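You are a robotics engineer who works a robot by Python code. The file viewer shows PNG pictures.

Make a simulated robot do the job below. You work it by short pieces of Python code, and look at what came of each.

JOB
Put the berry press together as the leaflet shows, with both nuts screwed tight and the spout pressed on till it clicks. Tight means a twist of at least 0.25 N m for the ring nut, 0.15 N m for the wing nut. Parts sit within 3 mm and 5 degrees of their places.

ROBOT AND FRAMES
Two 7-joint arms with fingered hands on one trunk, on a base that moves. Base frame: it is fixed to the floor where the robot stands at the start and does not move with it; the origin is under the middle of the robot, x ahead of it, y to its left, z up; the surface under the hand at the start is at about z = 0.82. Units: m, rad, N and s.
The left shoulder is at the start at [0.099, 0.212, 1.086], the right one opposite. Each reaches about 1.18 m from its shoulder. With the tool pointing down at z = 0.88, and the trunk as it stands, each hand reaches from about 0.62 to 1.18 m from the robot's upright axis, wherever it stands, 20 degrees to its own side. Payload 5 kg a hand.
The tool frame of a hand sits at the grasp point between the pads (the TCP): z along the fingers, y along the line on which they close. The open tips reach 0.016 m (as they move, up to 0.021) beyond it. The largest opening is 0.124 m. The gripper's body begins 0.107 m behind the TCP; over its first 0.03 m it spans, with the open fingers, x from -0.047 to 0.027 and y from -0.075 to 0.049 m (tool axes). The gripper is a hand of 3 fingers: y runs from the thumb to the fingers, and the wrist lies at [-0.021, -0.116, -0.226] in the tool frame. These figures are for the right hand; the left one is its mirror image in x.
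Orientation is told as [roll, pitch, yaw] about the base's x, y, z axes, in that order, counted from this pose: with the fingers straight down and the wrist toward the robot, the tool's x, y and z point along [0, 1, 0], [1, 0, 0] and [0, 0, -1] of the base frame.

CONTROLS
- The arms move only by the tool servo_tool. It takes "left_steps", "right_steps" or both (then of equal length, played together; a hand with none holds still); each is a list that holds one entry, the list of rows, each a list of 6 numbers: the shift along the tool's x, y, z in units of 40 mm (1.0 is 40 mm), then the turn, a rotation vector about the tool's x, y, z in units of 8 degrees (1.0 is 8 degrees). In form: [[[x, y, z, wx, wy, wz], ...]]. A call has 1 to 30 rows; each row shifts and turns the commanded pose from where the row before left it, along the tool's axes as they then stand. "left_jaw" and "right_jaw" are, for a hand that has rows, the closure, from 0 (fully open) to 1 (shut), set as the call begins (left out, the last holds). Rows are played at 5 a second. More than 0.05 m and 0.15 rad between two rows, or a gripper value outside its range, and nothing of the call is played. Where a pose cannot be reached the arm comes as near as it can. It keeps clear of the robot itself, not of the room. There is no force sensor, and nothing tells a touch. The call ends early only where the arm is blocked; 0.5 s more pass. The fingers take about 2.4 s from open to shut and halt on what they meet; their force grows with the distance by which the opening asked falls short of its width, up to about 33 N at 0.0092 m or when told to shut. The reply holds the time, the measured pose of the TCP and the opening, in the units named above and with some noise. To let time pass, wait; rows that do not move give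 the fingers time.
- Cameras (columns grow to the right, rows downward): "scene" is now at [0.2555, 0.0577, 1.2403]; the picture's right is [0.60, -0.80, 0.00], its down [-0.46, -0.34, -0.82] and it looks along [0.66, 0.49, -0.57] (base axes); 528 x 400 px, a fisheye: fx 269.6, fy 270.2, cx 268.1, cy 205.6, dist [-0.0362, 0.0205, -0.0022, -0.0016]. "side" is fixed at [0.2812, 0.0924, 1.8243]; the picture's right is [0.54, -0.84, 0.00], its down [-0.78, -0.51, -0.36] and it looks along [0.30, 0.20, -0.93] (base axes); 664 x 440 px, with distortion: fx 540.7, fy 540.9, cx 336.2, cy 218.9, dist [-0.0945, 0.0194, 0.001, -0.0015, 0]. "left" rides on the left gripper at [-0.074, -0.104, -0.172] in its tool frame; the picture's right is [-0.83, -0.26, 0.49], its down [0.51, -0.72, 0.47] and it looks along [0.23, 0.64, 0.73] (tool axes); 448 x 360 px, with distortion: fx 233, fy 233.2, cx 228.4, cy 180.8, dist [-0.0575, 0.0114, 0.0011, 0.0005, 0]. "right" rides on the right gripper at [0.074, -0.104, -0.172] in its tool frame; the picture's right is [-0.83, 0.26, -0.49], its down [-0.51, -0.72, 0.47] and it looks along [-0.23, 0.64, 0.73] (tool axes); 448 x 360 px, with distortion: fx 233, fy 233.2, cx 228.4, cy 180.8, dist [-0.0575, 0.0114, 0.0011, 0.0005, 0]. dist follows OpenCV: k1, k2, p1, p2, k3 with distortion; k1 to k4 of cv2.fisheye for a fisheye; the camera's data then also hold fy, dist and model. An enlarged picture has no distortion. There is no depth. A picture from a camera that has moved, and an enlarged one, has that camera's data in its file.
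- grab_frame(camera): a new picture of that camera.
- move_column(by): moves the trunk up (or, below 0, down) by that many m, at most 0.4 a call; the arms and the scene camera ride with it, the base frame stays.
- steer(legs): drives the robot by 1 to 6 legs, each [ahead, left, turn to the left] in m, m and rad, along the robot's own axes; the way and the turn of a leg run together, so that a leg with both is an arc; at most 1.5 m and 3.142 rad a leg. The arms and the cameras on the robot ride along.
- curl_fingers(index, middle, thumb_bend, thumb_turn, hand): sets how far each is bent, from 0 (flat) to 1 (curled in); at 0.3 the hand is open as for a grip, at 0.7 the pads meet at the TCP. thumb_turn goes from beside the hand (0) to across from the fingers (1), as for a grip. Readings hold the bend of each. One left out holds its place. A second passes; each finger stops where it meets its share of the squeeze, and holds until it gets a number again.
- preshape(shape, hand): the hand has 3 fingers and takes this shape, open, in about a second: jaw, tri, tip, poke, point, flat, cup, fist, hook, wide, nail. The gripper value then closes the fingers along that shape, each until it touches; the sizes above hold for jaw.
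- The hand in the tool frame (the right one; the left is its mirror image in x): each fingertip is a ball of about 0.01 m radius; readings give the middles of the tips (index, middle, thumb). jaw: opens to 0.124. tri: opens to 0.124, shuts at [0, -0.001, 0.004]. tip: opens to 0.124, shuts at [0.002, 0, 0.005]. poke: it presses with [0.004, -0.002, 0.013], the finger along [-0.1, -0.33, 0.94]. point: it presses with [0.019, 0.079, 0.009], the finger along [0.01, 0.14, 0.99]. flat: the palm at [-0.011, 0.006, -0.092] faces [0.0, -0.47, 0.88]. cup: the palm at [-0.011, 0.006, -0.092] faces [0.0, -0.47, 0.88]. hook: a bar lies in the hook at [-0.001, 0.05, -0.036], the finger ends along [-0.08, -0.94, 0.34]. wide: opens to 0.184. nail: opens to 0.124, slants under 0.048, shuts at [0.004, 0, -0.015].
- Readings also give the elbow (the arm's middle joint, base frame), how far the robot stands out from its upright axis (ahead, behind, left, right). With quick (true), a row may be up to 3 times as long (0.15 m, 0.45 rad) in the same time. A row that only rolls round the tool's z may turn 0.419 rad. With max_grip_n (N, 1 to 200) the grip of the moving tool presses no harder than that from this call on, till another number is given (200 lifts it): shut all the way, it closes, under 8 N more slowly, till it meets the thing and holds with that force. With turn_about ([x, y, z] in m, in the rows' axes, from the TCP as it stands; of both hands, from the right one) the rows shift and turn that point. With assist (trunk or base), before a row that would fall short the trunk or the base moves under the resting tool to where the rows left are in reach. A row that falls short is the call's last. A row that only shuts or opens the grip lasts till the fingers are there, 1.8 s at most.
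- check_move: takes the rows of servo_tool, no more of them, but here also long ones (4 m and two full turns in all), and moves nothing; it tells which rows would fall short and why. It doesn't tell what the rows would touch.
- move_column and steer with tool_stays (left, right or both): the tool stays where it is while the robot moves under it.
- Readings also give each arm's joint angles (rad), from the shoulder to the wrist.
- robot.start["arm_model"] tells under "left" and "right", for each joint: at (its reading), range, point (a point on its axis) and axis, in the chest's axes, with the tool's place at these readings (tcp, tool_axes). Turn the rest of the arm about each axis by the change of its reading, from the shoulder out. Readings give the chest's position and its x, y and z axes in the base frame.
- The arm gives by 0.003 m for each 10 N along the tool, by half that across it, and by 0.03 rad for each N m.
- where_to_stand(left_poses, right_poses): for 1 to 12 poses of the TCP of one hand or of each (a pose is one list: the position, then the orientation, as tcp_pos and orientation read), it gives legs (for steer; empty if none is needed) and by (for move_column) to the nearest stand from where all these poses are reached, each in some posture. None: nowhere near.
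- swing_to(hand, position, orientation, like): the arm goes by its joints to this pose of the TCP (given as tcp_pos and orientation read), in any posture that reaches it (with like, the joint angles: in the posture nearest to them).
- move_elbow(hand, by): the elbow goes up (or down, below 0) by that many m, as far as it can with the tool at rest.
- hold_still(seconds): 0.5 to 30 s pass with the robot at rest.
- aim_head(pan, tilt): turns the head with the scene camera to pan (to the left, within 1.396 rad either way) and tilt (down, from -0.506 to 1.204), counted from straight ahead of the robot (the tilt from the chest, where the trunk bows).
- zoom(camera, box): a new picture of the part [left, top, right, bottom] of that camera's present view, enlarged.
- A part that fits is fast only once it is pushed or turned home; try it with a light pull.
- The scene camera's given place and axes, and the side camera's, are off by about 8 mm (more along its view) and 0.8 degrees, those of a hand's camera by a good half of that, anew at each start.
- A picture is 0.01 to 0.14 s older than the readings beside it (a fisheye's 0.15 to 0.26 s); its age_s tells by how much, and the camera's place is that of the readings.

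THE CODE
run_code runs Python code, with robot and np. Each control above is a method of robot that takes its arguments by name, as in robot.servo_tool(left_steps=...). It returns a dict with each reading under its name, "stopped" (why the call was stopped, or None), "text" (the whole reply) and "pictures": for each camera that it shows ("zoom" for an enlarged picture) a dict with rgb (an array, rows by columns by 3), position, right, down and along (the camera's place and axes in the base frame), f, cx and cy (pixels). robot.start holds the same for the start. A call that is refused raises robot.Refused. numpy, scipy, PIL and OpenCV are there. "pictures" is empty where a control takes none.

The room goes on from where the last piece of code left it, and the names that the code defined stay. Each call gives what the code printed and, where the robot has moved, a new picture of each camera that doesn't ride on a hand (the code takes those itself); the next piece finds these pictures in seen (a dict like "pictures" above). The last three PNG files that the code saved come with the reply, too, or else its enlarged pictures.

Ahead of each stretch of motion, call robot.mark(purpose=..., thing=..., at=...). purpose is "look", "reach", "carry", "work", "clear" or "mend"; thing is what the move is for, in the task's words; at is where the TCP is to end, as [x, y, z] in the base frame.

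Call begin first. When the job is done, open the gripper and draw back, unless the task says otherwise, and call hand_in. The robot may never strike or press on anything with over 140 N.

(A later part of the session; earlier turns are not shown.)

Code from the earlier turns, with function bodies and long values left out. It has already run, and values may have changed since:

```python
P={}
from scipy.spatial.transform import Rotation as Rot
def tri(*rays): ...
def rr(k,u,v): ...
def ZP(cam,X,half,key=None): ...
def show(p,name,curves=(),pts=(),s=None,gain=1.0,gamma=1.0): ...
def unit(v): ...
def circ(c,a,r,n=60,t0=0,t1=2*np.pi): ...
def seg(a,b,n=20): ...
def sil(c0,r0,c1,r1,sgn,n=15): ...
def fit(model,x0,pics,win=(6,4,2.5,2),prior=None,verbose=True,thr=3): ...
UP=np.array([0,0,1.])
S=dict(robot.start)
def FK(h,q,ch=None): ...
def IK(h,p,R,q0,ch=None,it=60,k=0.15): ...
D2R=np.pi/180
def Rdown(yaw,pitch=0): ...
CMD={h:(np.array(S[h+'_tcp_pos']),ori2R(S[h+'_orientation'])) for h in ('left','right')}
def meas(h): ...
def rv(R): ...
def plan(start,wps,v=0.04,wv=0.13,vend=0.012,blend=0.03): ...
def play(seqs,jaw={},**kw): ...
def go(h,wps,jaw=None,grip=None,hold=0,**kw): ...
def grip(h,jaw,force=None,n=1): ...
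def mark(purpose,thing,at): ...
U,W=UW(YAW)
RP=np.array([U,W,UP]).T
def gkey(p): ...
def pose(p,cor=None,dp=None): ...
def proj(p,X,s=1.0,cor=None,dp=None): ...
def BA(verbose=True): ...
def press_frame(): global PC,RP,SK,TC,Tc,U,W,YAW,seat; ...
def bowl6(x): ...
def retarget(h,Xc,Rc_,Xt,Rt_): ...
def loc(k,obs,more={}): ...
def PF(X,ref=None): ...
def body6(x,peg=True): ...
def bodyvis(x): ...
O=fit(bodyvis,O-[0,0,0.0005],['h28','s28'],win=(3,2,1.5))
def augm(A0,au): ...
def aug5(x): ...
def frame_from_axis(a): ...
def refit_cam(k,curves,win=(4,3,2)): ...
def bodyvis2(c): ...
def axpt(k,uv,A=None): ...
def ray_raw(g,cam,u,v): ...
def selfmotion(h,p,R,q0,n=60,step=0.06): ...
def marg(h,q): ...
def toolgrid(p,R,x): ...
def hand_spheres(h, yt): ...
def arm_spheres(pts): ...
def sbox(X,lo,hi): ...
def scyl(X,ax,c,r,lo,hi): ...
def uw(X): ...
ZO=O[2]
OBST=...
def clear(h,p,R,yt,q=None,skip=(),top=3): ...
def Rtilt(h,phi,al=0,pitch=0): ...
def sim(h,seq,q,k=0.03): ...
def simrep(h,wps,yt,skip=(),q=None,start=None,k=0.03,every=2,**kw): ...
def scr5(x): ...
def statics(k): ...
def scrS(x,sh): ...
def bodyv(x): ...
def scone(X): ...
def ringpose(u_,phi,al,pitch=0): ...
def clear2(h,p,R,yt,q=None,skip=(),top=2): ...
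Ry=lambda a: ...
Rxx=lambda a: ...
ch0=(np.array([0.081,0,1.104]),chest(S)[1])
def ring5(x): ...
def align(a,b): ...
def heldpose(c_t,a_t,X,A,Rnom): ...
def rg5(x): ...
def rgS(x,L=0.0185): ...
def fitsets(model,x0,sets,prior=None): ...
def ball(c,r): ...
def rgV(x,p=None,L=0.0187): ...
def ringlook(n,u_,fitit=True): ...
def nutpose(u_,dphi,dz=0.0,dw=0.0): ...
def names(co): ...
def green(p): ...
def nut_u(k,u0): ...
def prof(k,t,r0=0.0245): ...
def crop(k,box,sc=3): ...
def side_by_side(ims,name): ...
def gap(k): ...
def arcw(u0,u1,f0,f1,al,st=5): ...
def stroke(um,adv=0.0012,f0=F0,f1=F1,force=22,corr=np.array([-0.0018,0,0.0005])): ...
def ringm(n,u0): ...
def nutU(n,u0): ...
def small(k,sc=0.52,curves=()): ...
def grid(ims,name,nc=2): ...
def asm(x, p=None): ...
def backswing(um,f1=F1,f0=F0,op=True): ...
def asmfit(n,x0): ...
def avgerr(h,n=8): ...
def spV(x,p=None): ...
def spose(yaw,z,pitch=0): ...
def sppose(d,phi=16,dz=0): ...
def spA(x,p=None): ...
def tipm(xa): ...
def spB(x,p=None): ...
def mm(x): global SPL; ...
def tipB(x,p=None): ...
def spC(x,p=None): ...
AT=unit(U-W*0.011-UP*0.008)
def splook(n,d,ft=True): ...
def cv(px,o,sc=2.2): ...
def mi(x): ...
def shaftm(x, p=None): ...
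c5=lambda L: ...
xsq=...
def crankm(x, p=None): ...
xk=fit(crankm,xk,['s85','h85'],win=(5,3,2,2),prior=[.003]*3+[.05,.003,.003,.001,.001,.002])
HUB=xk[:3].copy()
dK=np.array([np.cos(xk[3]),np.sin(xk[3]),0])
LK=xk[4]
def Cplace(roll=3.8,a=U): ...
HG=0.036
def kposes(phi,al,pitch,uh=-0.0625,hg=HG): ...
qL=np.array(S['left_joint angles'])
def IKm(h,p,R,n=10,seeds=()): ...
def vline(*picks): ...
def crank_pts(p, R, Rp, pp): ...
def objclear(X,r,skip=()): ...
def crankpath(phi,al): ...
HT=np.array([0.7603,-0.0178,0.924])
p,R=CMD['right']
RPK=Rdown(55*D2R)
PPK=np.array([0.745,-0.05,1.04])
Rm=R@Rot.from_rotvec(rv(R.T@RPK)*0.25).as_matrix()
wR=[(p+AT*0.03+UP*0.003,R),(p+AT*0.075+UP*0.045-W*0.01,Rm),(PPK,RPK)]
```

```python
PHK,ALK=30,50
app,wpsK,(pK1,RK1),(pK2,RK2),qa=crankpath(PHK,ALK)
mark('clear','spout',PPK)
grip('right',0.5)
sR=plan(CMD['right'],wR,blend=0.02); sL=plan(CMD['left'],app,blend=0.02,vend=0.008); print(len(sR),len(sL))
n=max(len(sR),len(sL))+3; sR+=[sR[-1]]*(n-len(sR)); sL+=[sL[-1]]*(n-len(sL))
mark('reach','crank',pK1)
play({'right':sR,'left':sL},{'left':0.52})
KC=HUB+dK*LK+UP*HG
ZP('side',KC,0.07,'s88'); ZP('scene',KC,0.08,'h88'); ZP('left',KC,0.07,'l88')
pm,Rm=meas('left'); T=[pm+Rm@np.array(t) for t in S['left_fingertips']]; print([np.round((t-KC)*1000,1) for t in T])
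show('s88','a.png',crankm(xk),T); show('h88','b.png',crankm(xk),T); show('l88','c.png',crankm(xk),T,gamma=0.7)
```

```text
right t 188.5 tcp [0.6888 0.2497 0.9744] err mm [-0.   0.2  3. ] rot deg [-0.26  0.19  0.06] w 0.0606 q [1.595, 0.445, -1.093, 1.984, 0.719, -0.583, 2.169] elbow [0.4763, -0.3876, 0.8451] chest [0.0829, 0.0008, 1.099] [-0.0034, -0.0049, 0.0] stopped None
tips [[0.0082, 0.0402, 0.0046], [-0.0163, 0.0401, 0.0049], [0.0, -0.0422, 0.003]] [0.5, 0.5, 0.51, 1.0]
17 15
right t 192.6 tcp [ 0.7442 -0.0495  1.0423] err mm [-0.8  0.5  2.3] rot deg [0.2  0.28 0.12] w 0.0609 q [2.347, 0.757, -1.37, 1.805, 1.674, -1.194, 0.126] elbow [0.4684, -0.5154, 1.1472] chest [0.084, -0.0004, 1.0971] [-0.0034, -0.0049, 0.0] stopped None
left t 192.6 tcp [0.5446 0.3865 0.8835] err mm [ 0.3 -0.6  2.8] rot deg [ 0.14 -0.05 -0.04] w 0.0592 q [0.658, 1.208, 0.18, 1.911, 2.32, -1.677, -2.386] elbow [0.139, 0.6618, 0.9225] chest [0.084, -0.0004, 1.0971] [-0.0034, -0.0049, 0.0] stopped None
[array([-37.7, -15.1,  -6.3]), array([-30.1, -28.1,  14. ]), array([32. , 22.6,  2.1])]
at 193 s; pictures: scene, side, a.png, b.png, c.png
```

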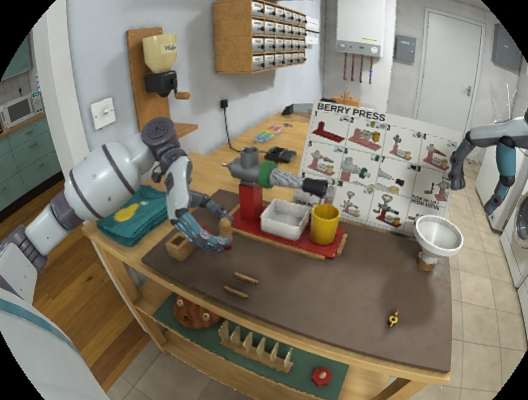

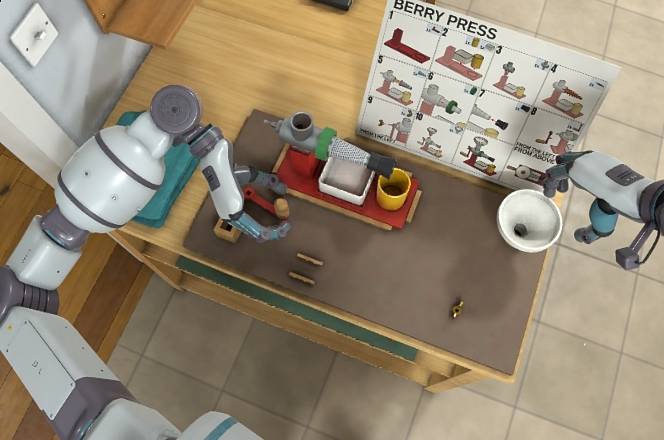

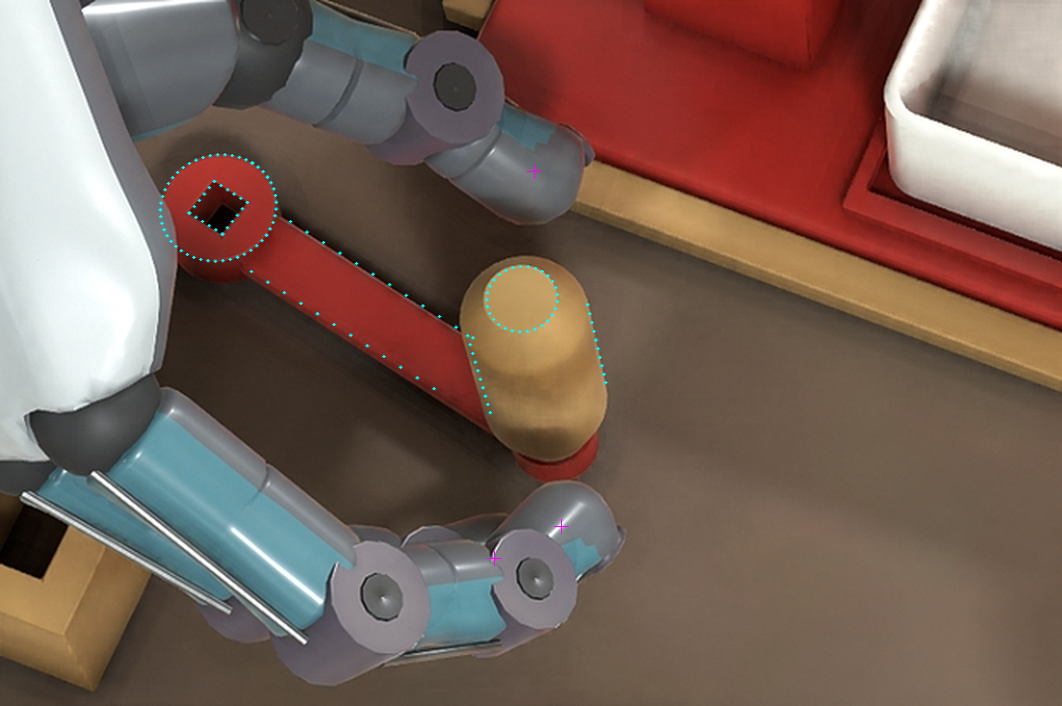

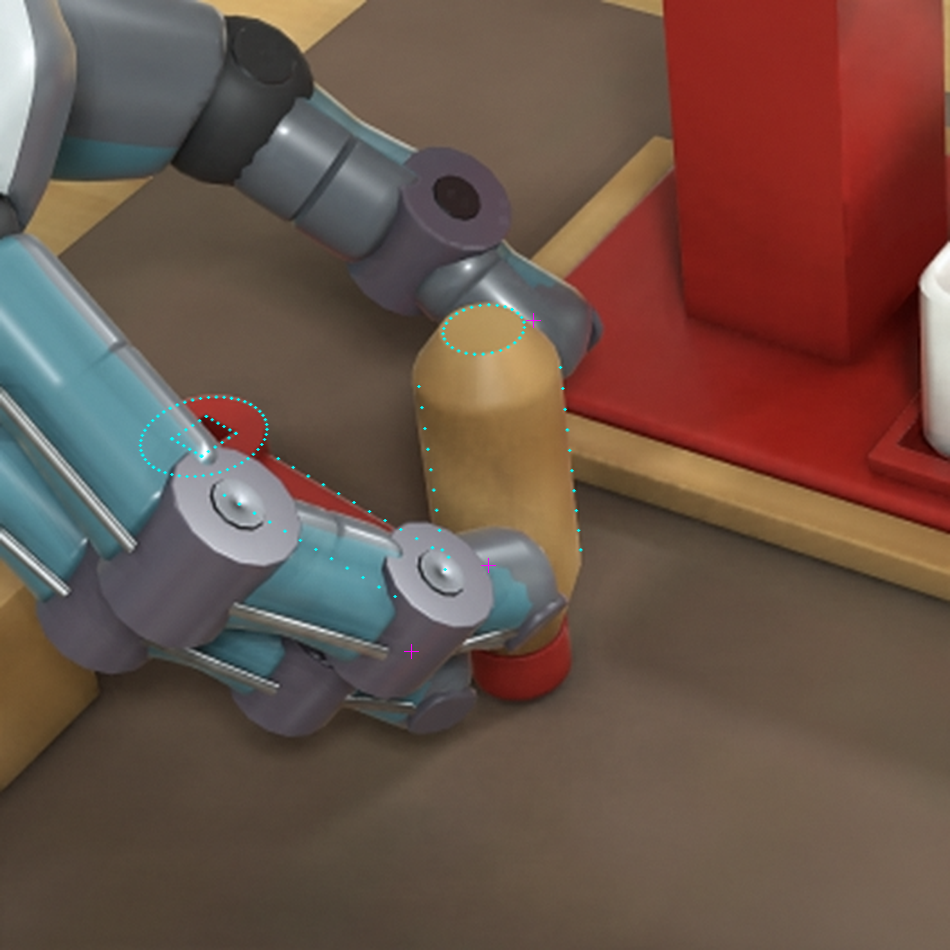

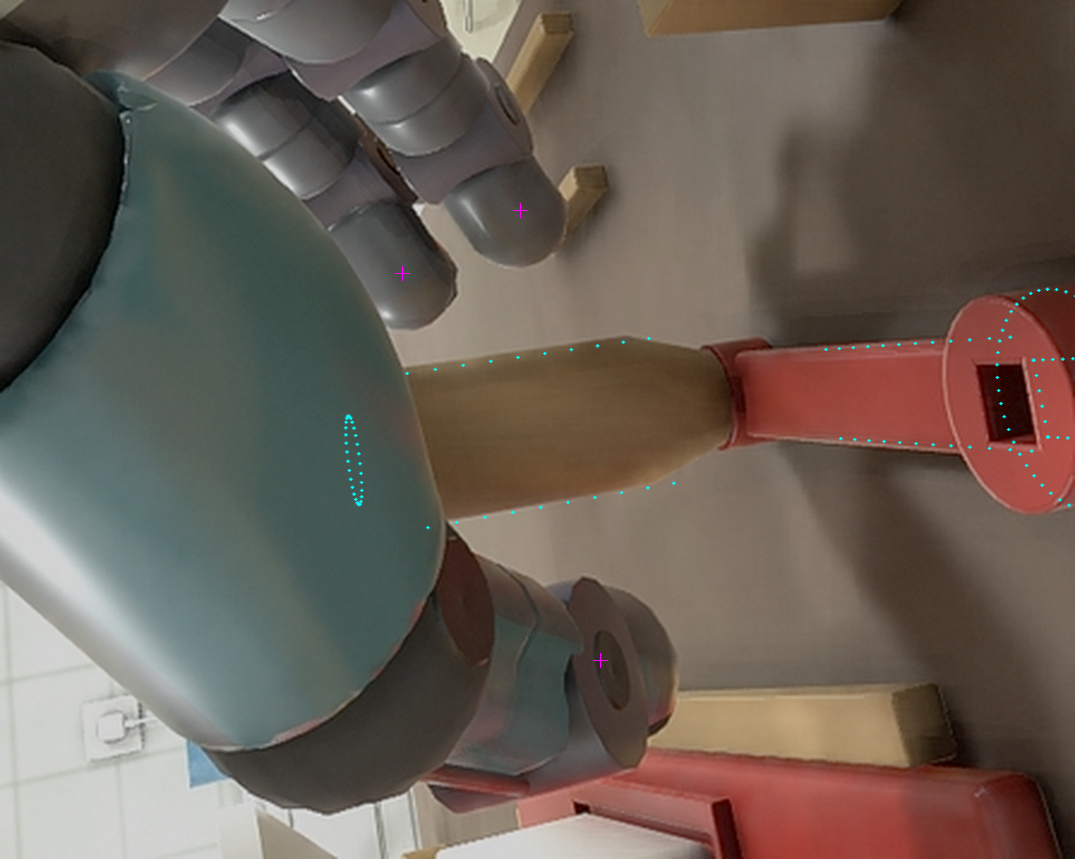

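```python
mark('reach','crank',pK1)
grip('left',1,22)
ZP('side',KC,0.07,'s89'); ZP('scene',KC,0.08,'h89'); ZP('left',KC,0.07,'l89')
show('s89','a.png',crankm(xk)); show('h89','b.png',crankm(xk)); show('l89','c.png',crankm(xk),gamma=0.7)
```

```text
left t 194.7 tcp [0.5446 0.3863 0.8835] err mm [ 0.3 -0.8  2.8] rot deg [ 0.14 -0.05 -0.04] w 0.0163 q [0.658, 1.208, 0.18, 1.911, 2.32, -1.677, -2.386] elbow [0.139, 0.6618, 0.9225] chest [0.0841, -0.0006, 1.0971] [-0.0034, -0.0049, 0.0] stopped None
tips [[-0.0096, 0.0147, 0.006], [0.0158, 0.0165, 0.0055], [-0.0007, -0.0241, 0.0041]] [0.67, 0.65, 0.62, 1.0]
at 195 s; pictures: scene, side, a.png, b.png, c.png
```

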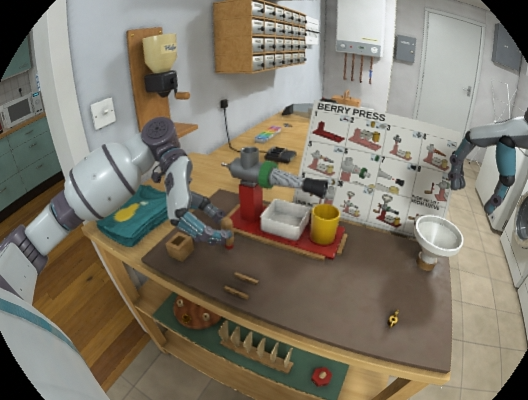

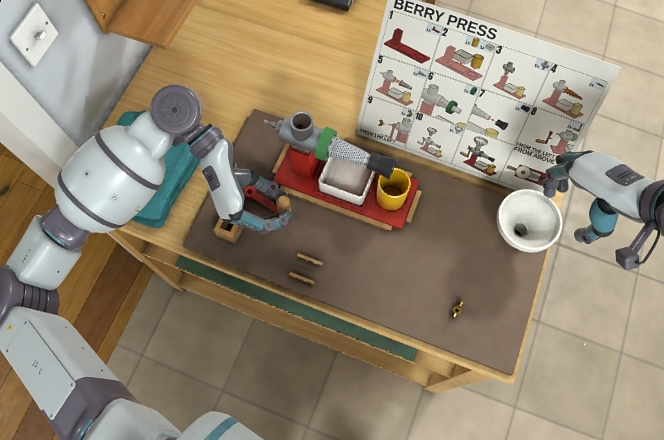

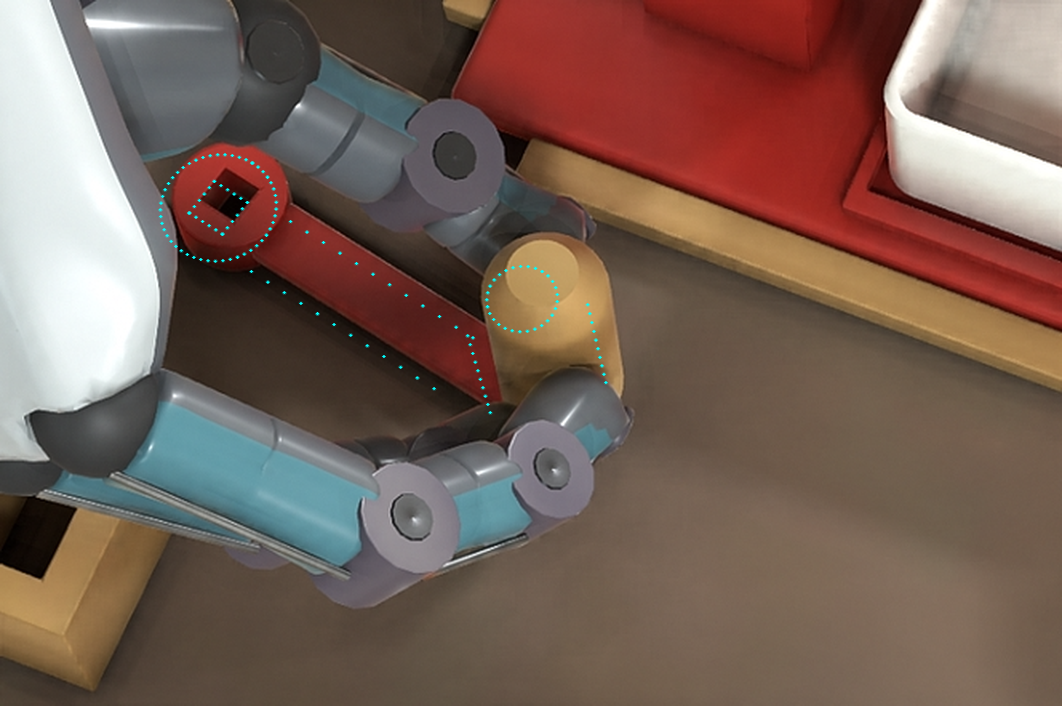

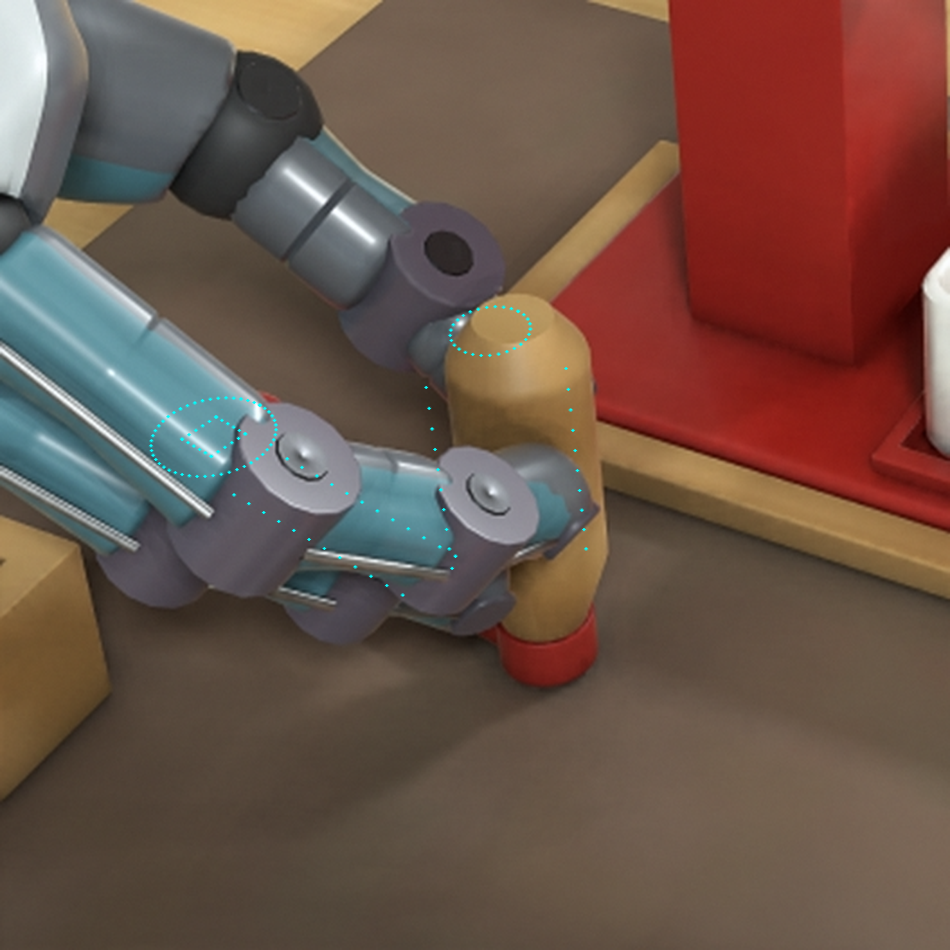

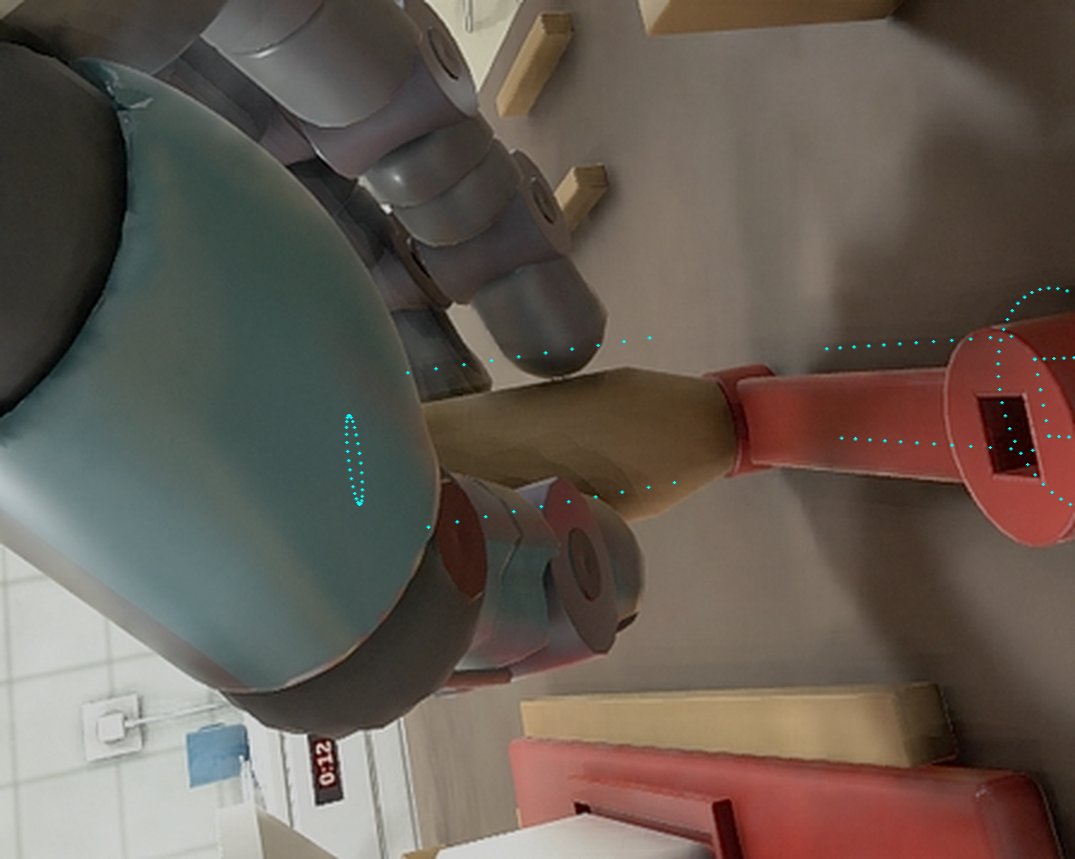

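```python
def ck(x,p=None):
    c=crankm(np.r_[x,xk[4:]]); return c if p is None or p['cam']=='side' else [c[2]]
x4=np.r_[HUB+np.array([0.003,0,0]),xk[3]+0.02]
x4=fit(lambda x,p=None:[ck(x)[i] for i in((0,1,2) if p['cam']=='side' else (2,))],x4,['s89','h89'],win=(9,5,3,2),prior=[.005,.005,.0003,.05]); print(x4[:3],x4[3]/D2R)
show('s89','a.png',ck(x4))
HUB=x4[:3].copy(); dK=np.array([np.cos(x4[3]),np.sin(x4[3]),0]); Cp=np.array([-UP,dK,np.cross(-UP,dK)]).T
pg,Rg=CMD['left']; pg=pg+UP*0.002
HUB_T=Rg.T@(HUB-pg); C_T=Rg.T@Cp
ASH=unit(U+W*xsq[3]+UP*xsq[4]); STIP=xsq[:3].copy()
def kplace(s,roll=3.8,off=np.zeros(3)):
    # s: distance of the hub's outer face from the shaft tip along the shaft
    R=Cplace(roll,ASH)@C_T.T; return STIP+ASH*s+off-R@HUB_T,R
pE,RE=kplace(-0.023)
qa=np.array(S['left_joint angles']); pa=pg+UP*0.10-U*0.01; qa2=sim('left',plan((pg,Rg),[(pa,Rg)]),qa)[-1][0]
pb=pE-U*0.012+UP*0.025-W*0.02; qb=IK('left',pb,RE,np.array([1.3,1.5,-0.6,1.6,2.0,-1.3,0.5]),ch0,k=0.02)[0]
pm_=O-U*0.125-W*0.125+UP*0.035
wps=[(pg+UP*0.04,Rg)]
for t in np.linspace(0,1,9):
    Rm=FK('left',qa2+(qb-qa2)*t,ch0)[1]; Rm=Rg if t==0 else RE if t==1 else Rm
    wps.append(((1-t)**2*pa+2*t*(1-t)*pm_+t*t*pb,Rm))
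wps+=[(pE-U*0.008,RE),(pE,RE)]
seq=plan(CMD['left'],wps,blend=0.015,vend=0.008); o=sim('left',seq,qa); OBST.pop('knob',None)
OBST['shaft']=lambda X:scyl(X,0,(0.001,ZO),0.004,-0.078,0)
for i,((p,R),(q,e,m,pts)) in enumerate(zip(seq,o)):
    if i%2==0 or i==len(seq)-1: print(i,PF(p),'e%.3f m%.2f'%(e,m),np.round(q,1),np.round(pts[3],2),clear('left',p,R,0.02,q,(),2),objclear(crank_pts(p,R,Rg,pg),0.012))
```

```text
fit [ 0.5542  0.4693  0.842  -1.5601] med res 0.46 n 123
[0.5542 0.4693 0.842 ] -89.38807559603985
0 [  -4.7 -118.2  -65.3] e0.000 m0.33 [ 0.7  1.2  0.2  1.9  2.3 -1.7 -2.4] [0.14 0.66 0.94] [(47, 'block', 'idx1'), (52, 'mat', 'idx2')] (7, 'mat')
2 [ -13.9 -118.2    8.3] e0.000 m0.30 [ 0.8  1.3  0.2  1.9  2.4 -1.7 -2.3] [0.15 0.67 0.98] [(54, 'barrel', 'thumb2'), (65, 'neck', 'thumb2')] (65, 'block')
4 [ -30.9 -118.    17. ] e0.000 m0.35 [ 0.7  1.4  0.2  1.9  2.5 -1.7 -2.1] [0.14 0.68 1.01] [(63, 'barrel', 'thumb3'), (72, 'boss', 'thumb2')] (67, 'block')
6 [ -46.5 -116.9   18.2] e0.000 m0.39 [ 0.7  1.4  0.3  1.9  2.5 -1.6 -1.9] [0.13 0.69 1.03] [(69, 'barrel', 'thumb3'), (78, 'boss', 'thumb3')] (59, 'block')
8 [ -61.1 -114.2   18.1] e0.000 m0.40 [ 0.6  1.5  0.3  1.8  2.5 -1.6 -1.7] [0.13 0.69 1.05] [(76, 'barrel', 'thumb3'), (83, 'boss', 'thumb3')] (57, 'block')
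10 [ -74.6 -109.6   16.4] e0.000 m0.42 [ 0.6  1.5  0.3  1.8  2.4 -1.6 -1.5] [0.13 0.69 1.06] [(71, 'barrel', 'mid2'), (82, 'boss', 'mid2')] (58, 'block')
12 [ -87.5 -104.1   13.8] e0.000 m0.45 [ 0.5  1.5  0.3  1.8  2.4 -1.5 -1.2] [0.13 0.69 1.08] [(64, 'barrel', 'mid2'), (71, 'neck', 'mid1')] (60, 'block')
14 [-99.  -96.4   9.5] e0.000 m0.48 [ 0.5  1.5  0.3  1.8  2.4 -1.5 -1. ] [0.13 0.69 1.09] [(49, 'barrel', 'mid1'), (52, 'neck', 'mid0')] (62, 'block')
16 [-109.8  -87.4    4. ] e0.000 m0.51 [ 0.5  1.6  0.3  1.7  2.4 -1.5 -0.8] [0.13 0.69 1.09] [(35, 'barrel', 'mid1'), (40, 'boss', 'mid1')] (64, 'block')
18 [-119.8  -77.1   -2.5] e0.000 m0.54 [ 0.5  1.6  0.3  1.7  2.3 -1.4 -0.6] [0.13 0.69 1.1 ] [(19, 'shaft', 'mid1'), (28, 'boss', 'mid0')] (66, 'block')
20 [-128.5  -64.7  -11. ] e0.000 m0.59 [ 0.5  1.6  0.3  1.7  2.3 -1.4 -0.4] [0.13 0.69 1.1 ] [(14, 'shaft', 'mid0'), (40, 'boss', 'idx0')] (69, 'block')
22 [-136.5  -51.2  -20.3] e0.000 m0.63 [ 0.5  1.6  0.2  1.6  2.2 -1.4 -0.2] [0.13 0.69 1.1 ] [(23, 'shaft', 'idx1'), (51, 'boss', 'idx1')] (68, 'cloth')
24 [-143.4  -35.8  -31.2] e0.000 m0.68 [ 0.5  1.6  0.2  1.6  2.2 -1.3  0.1] [0.13 0.69 1.1 ] [(41, 'shaft', 'idx1'), (54, 'cloth', 'mid2')] (55, 'cloth')
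26 [-149.3  -18.8  -43.5] e0.000 m0.72 [ 0.5  1.6  0.2  1.6  2.1 -1.3  0.3] [0.13 0.69 1.1 ] [(43, 'cloth', 'mid2'), (54, 'mill', 'wrist0')] (40, 'shaft')
28 [-153.7   -0.3  -58.3] e0.000 m0.77 [ 0.4  1.6  0.2  1.6  2.1 -1.2  0.5] [0.14 0.69 1.11] [(40, 'cloth', 'mid2'), (46, 'mat', 'mid1')] (21, 'shaft')
30 [-142.4   18.1  -80.8] e0.000 m0.59 [ 0.3  1.7  0.2  1.6  2.3 -1.1  0.4] [0.16 0.68 1.16] [(23, 'mat', 'mid1'), (31, 'table', 'mid1')] (-2, 'shaft')
at 195 s; pictures: a.png
```

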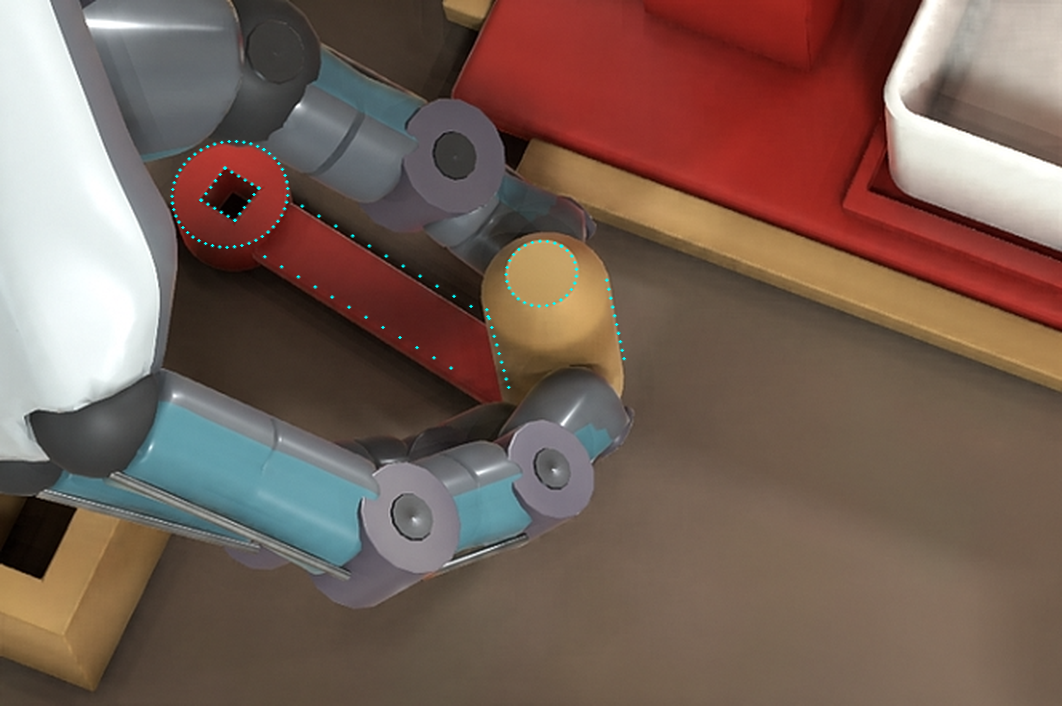

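```python
pE,RE=kplace(-0.028)
pb=pE-U*0.006+UP*0.022-W*0.025; pm_=O-U*0.15-W*0.145+UP*0.035
wps=[(pg+UP*0.04,Rg)]
for t in np.linspace(0,1,9):
    Rm=FK('left',qa2+(qb-qa2)*t,ch0)[1]; Rm=Rg if t==0 else RE if t==1 else Rm
    wps.append(((1-t)**2*pa+2*t*(1-t)*pm_+t*t*pb,Rm))
wps+=[(pE-U*0.004,RE),(pE,RE)]
seq=plan(CMD['left'],wps,blend=0.015,vend=0.008); o=sim('left',seq,qa)
cl=[(clear('left',p,R,0.02,q,(),1)[0],objclear(crank_pts(p,R,Rg,pg),0.012)) for (p,R),(q,e,m,pts) in zip(seq,o)]
print(min(c[0] for c in cl),min(c[1] for c in cl[2:-3]),min(x[2] for x in o))
if min(c[0] for c in cl)[0]>=20:
    mark('carry','crank',pE)
    go('left',wps,hold=3,blend=0.015,vend=0.008)
def crk(x,p=None):
    # x: hub outer-face centre, rotation vector applied to nominal placed frame
    C=Rot.from_rotvec(RP@x[3:6]).as_matrix()@Cplace(0); a,d,e=C.T; h=np.array(x[:3]); k=h+d*LK; s=0.0043
    sq=np.concatenate([seg(h+s*(d*i+e*j),h+s*(d*c+e*f),6) for (i,j),(c,f) in zip([(1,1),(-1,1),(-1,-1),(1,-1)],[(-1,1),(-1,-1),(1,-1),(1,1)])])
    return [circ(h,a,0.012,50),circ(h+a*HT_,a,0.012,50),sq,circ(k-a*0.0664,a,0.0068,30),circ(k,a,0.0095,30),circ(k+a*HT_,a,0.0095,30)]+[seg(h+d*0.012+e*g*0.0068+a*t,h+d*0.075+e*g*0.0068+a*t,12) for t in(0.003,0.009) for g in(1,-1)]+[sil(k-a*0.015,0.0125,k-a*0.056,0.0125,g,10) for g in(1,-1)]
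HT_=0.012
xc0=np.r_[STIP-ASH*0.028,3.8*D2R,0,0]
ZP('side',O-U*0.095-UP*0.03,0.05,'s90'); ZP('scene',O-U*0.07-UP*0.03,0.08,'h90'); refit_cam('h90',statics(0)[5:]); ZP('left',O-U*0.095-UP*0.01,0.04,'l90')
show('s90','a.png',crk(xc0)+shaftm(xsq)); show('h90','b.png',crk(xc0)+shaftm(xsq)); show('l90','c.png',crk(xc0)+shaftm(xsq),gamma=0.7)
```

```text
(23, 'mat', 'mid1') (34, 'cloth') 0.3035402957613407
left t 202.1 tcp [0.6531 0.5518 0.8871] err mm [ 1.7 -1.   0.1] rot deg [ 0.12 -0.05 -0.3 ] w 0.0 q [0.215, 1.7, 0.298, 1.571, 2.204, -1.117, 0.443] elbow [0.161, 0.6856, 1.1356] chest [0.083, 0.0001, 1.0947] [-0.0034, -0.0049, 0.0] stopped None
cam h90 [ 0.4  0.1  0.  -0.   0.2 -0. ]
at 202 s; pictures: scene, side, a.png, b.png, c.png
```

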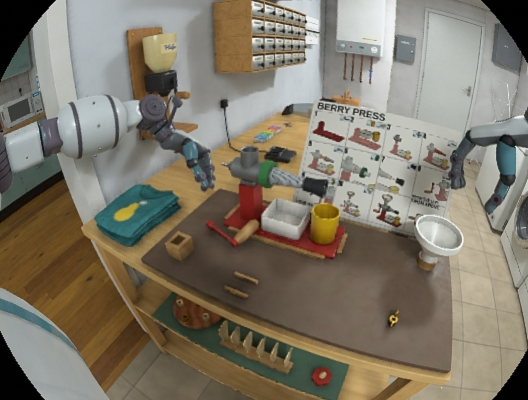

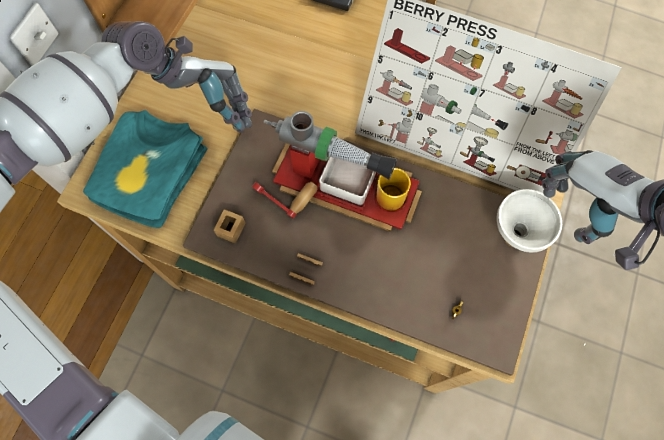

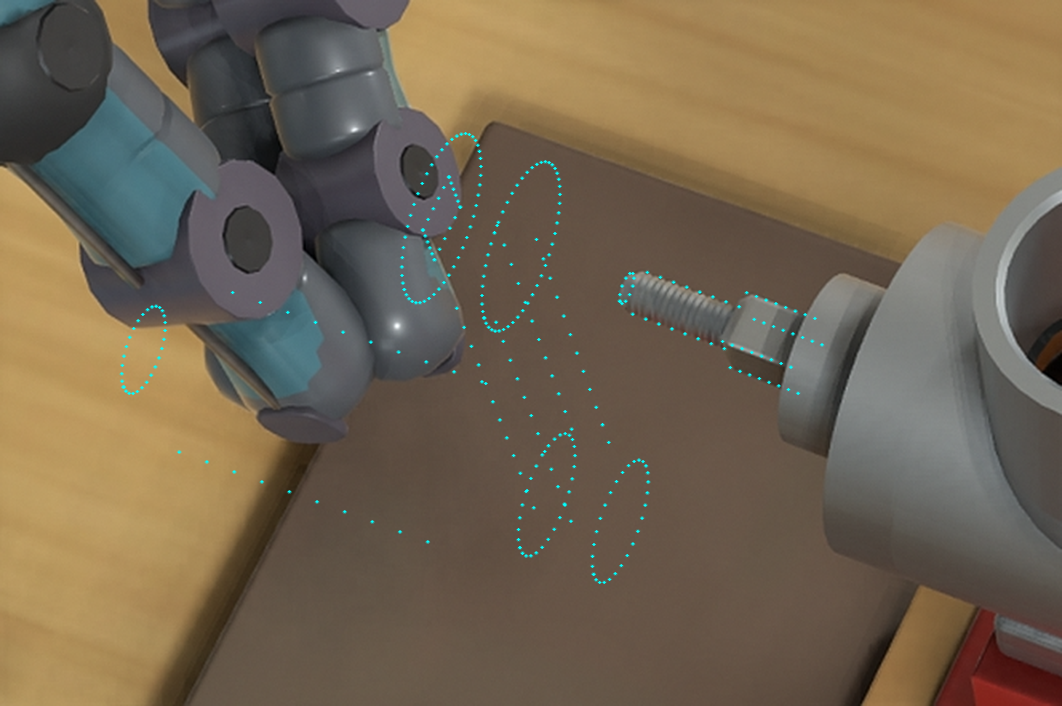

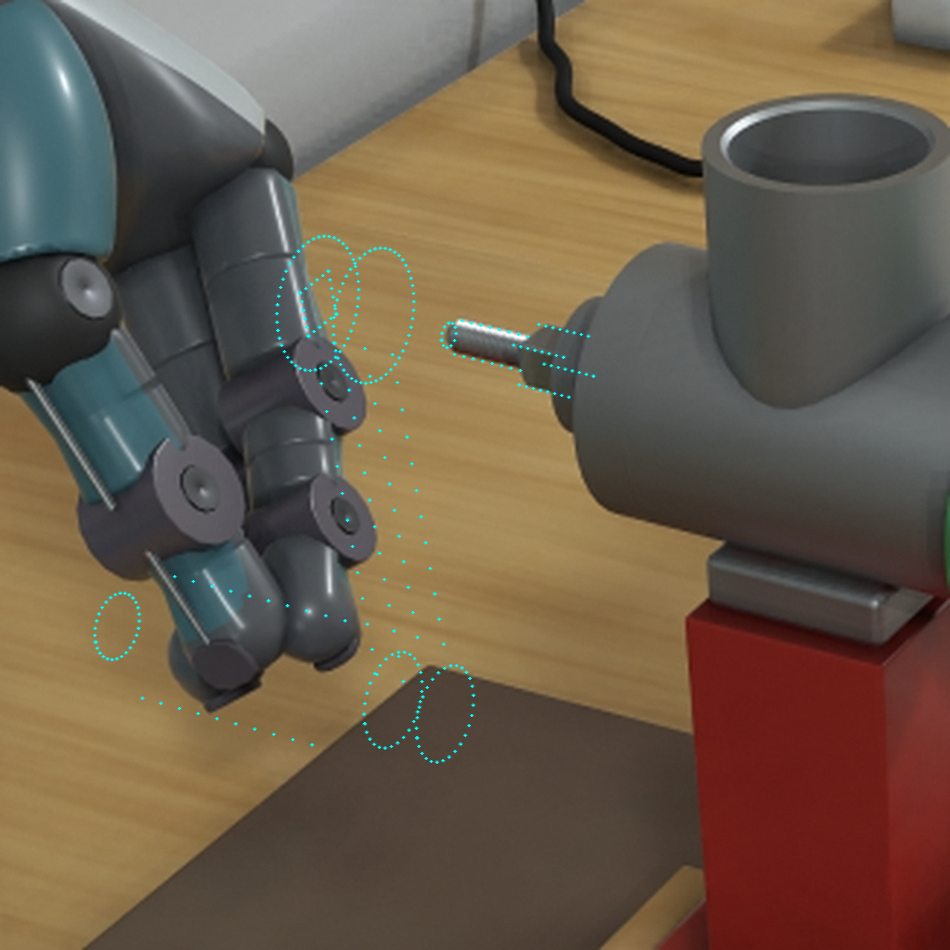

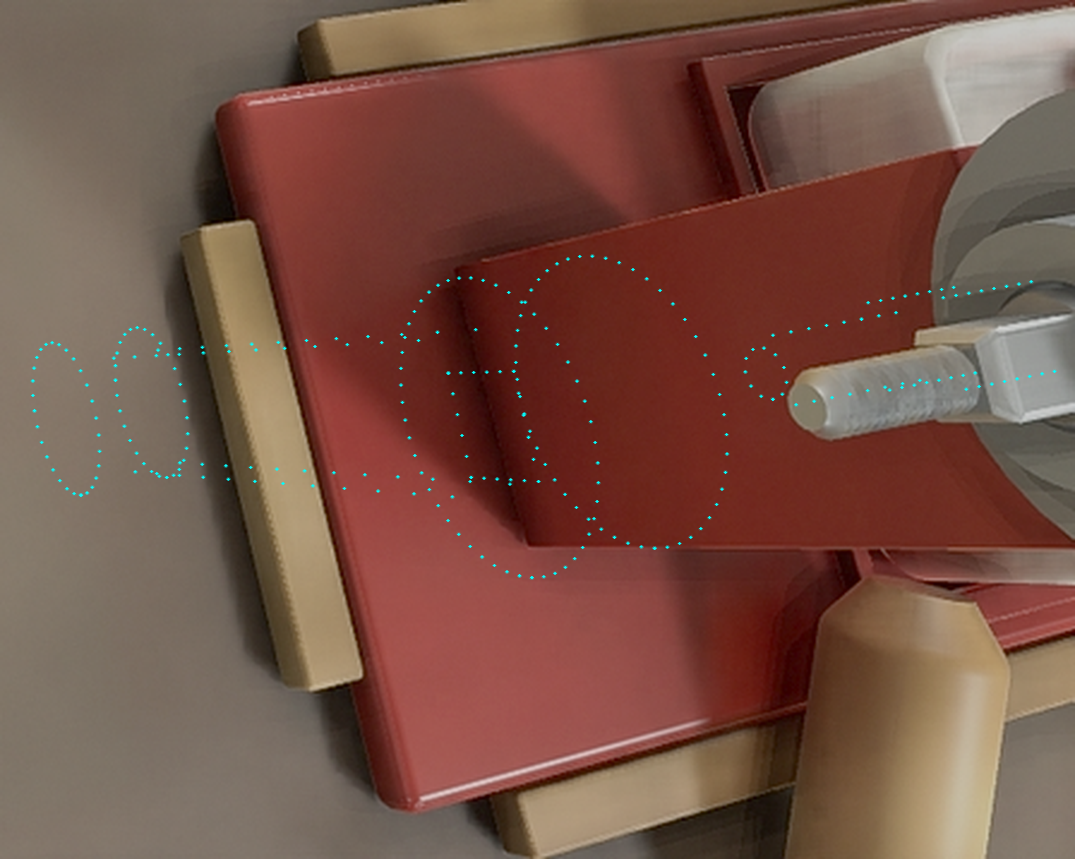

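```python
X0=np.array([0.565,0.40,0.85])
ZP('side',X0,0.07,'s91'); ZP('scene',X0,0.085,'h91')
show('s91','a.png'); show('h91','b.png')
g=robot.grab_frame(camera='left')['pictures']['left']; g['cam']='left'; P['l91']=g; show(g,'c.png',gamma=0.7)
print(S['left_fingertips'])
```

```text
[[-0.008, 0.0048, 0.0048], [0.0152, 0.0039, 0.0029], [0.001, -0.006, 0.0021]]
at 202 s; pictures: a.png, b.png, c.png
```

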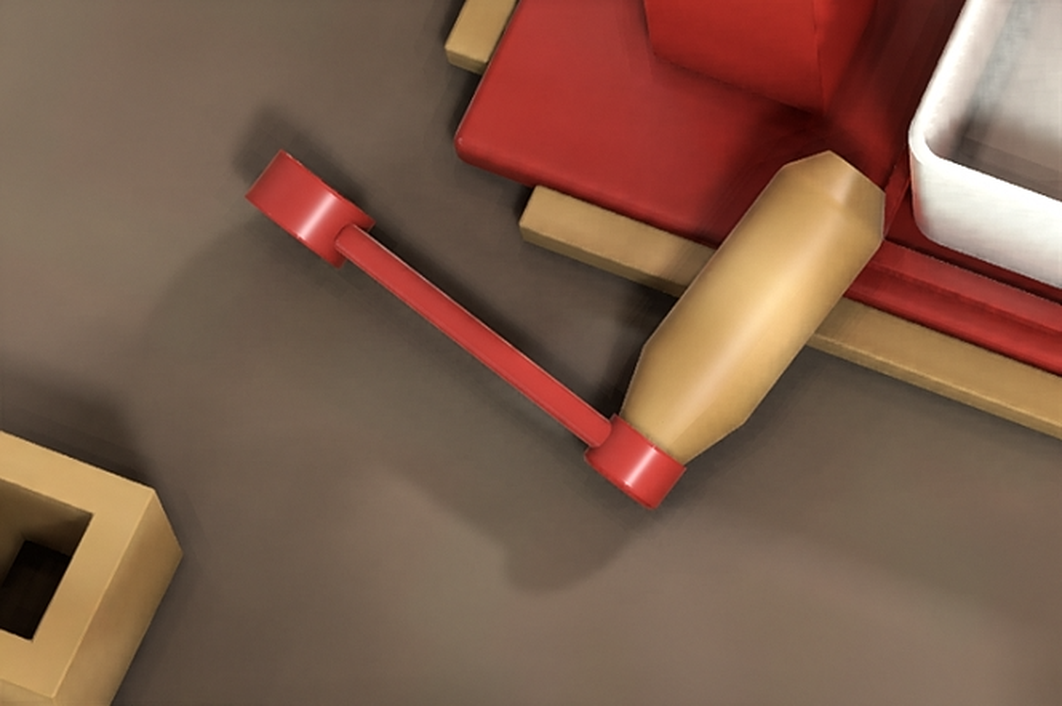

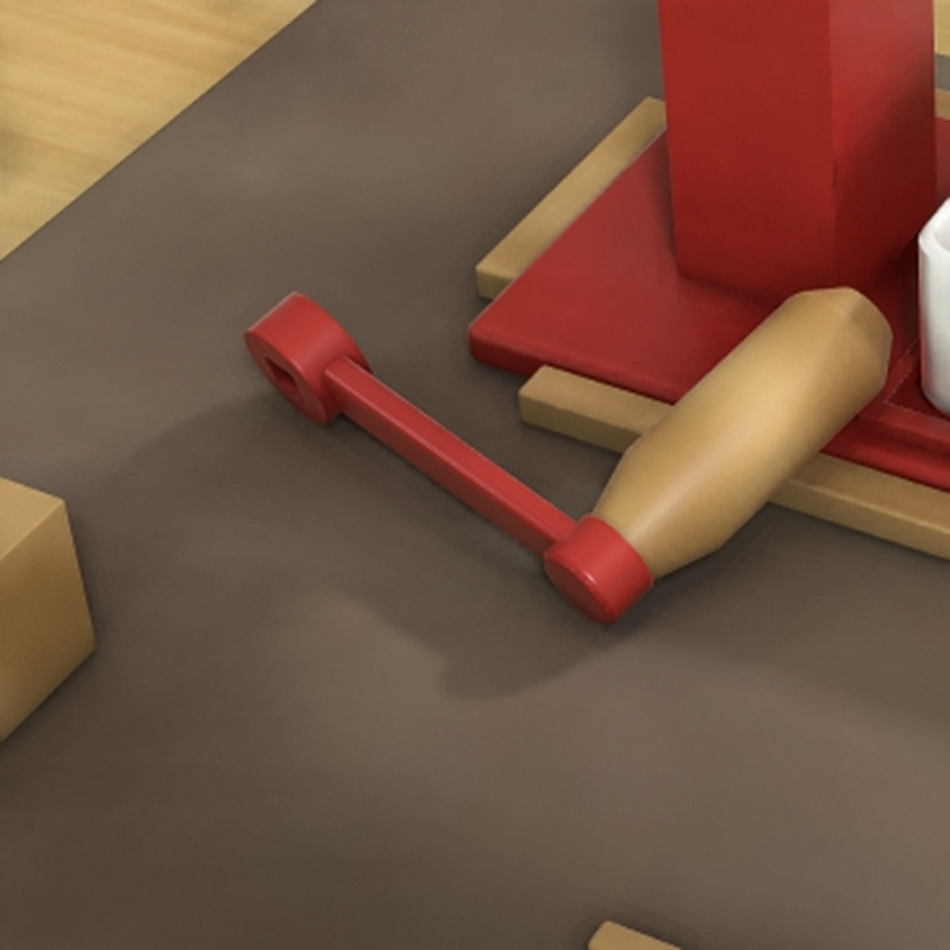

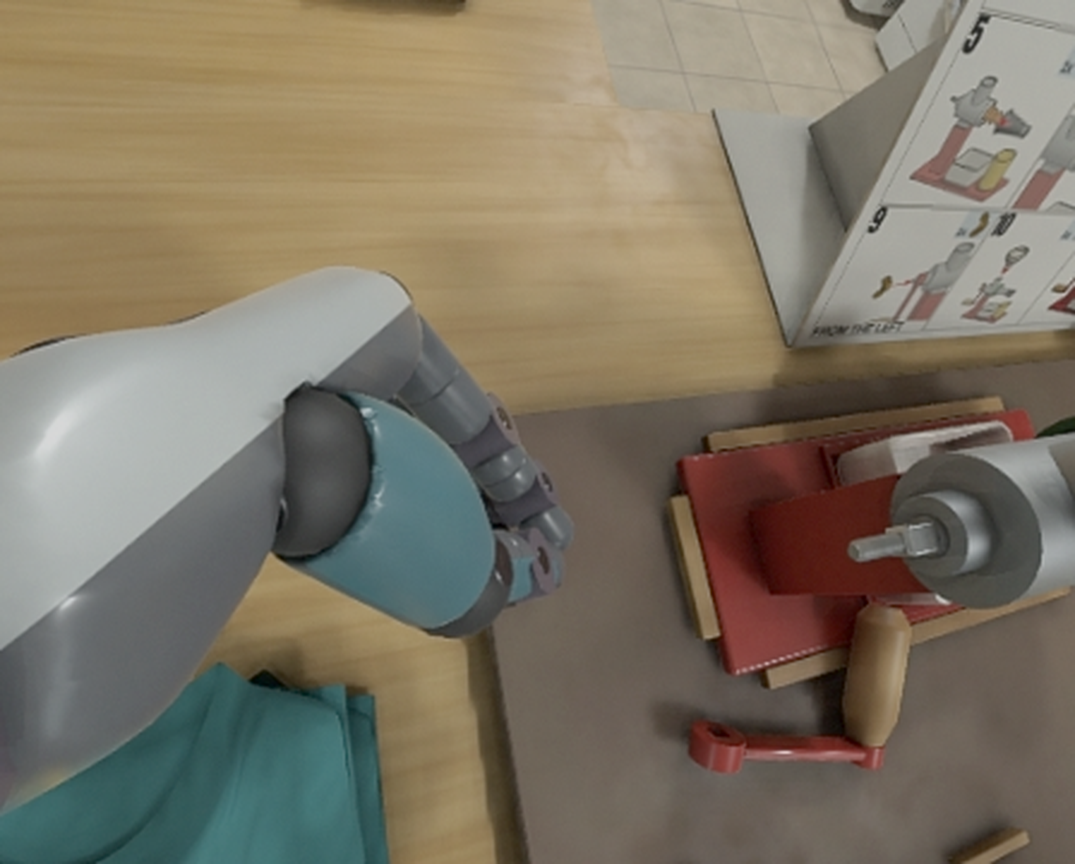

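```python
def crs(x,p=None):
    # x[:3] hub outer-face centre, x[3:6] rotvec on CB, x[6] hub thickness, x[7],x[8] arm faces, x[9] arm half width, x[10] boss thickness, x[11] boss r, x[12] boss front offset
    C=Rot.from_rotvec(x[3:6]).as_matrix()@CB; a,d,e=C.T; h=np.array(x[:3]); k=h+d*LK; s=0.0043
    sq=np.concatenate([seg(h+a*x[6]+s*(d*i+e*j),h+a*x[6]+s*(d*c+e*f),6) for (i,j),(c,f) in zip([(1,1),(-1,1),(-1,-1),(1,-1)],[(-1,1),(-1,-1),(1,-1),(1,1)])])
    return [circ(h,a,0.012,60),circ(h+a*x[6],a,0.012,60),sq,circ(k-a*0.0664,a,0.0068,30),circ(k+a*x[12],a,x[11],40),circ(k+a*x[10],a,x[11],40)]+[seg(h+d*0.011+e*g*x[9]+a*t,h+d*0.078+e*g*x[9]+a*t,12) for t in(x[7],x[8]) for g in(1,-1)]+[sil(k-a*0.013,0.0125,k-a*0.056,0.0125,g,10) for g in(1,-1)]
a_=unit(np.array([-1,0.05,-0.27])); d_=unit(np.cross(np.cross(a_,[0,-1,0]),a_)); CB=np.array([a_,d_,np.cross(a_,d_)]).T
h0=tri(rr('s91',325,187),rr('h91',325,335)); print(h0)
x0=np.r_[np.array(h0[0] if isinstance(h0,tuple) else h0),0,0,0,0.012,0.0035,0.0085,0.0068,0.012,0.009,0.002]
sets=[('s91',0,[(284,151),(310,168),(345,197),(372,222)]),('s91',1,[(247,195),(270,217),(305,244),(336,266)]),('s91',4,[(618,416),(650,440),(685,465)]),('s91',5,[(585,457),(610,482),(645,506)]),
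 ('s91',6,[(356,228),(450,297),(550,373),(606,418)]),('s91',8,[(337,244),(450,329),(550,405),(590,437)]),('s91',[10,11],[(645,350),(700,272),(770,180),(750,415),(810,335),(880,245)]),('s91',3,[(830,151),(850,162)]),
 ('h91',0,[(297,293),(330,310),(358,345),(369,368)]),('h91',1,[(247,333),(250,355),(285,400),(322,423),(300,360),(270,335)]),('h91',4,[(592,514),(625,535),(650,572)]),('h91',5,[(546,560),(565,600),(605,624),(610,590),(570,556)]),
 ('h91',6,[(348,358),(450,432),(570,518)]),('h91',8,[(328,372),(450,460),(550,535)]),('h91',9,[(345,410),(450,487),(540,552)]),('h91',[10,11],[(625,455),(700,385),(780,305),(725,548),(800,470),(880,392)])]
xL=fitsets(crs,x0,sets,prior=[.02]*3+[.5]*3+[.002,.002,.002,.001,.002,.001,.002])
CL=Rot.from_rotvec(xL[3:6]).as_matrix()@CB; print(xL[:3],np.round(CL.T,3),np.round(xL[6:]*1000,1))
show('s91','a.png',crs(xL)); show('h91','b.png',crs(xL))
```

```text
(array([0.5734, 0.4567, 0.8486]), [0.0003, 0.0003])
fit [ 0.5743  0.4569  0.8478  0.0391 -0.0091 -0.0441  0.0119  0.0034  0.0082  0.0064  0.0114  0.0107  0.0018] res [-0.1 -0.3  0.4 -4.2 -1.  -0.7 -1.3 -1.5 -0.1  0.6  0.6 -4.1 -8.2 -6.7  0.8 -1.2 -1.3  0.7  1.1  0.2  0.1  1.3 -6.2 -3.9 -3.5 -3.9 -4.2 -3.9 -4.8 -0.2 -1.3
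  4.8  2.8  1.  -3.1 -1.5  1.2  1.7  9.4  7.2 -0.2  2.8 -2.  -4.6  3.8 -3.8  6.9  3.3 -0.5  0.5  0.8 -1.4 -1.3  1.  -0.6 -0.1 -0.5  4.7  3.   0.6  3.3  0.9
  4.7  0.   0.  -0.   0.1 -0.  -0.1 -0.  -0.  -0.1 -0.4 -0.3  1.7 -0.1]
[0.5743 0.4569 0.8478] [[-0.959  0.101 -0.266]
 [-0.09  -0.995 -0.052]
 [-0.27  -0.026  0.963]] [11.9  3.4  8.2  6.4 11.4 10.7  1.8]
at 202 s; pictures: a.png, b.png
```

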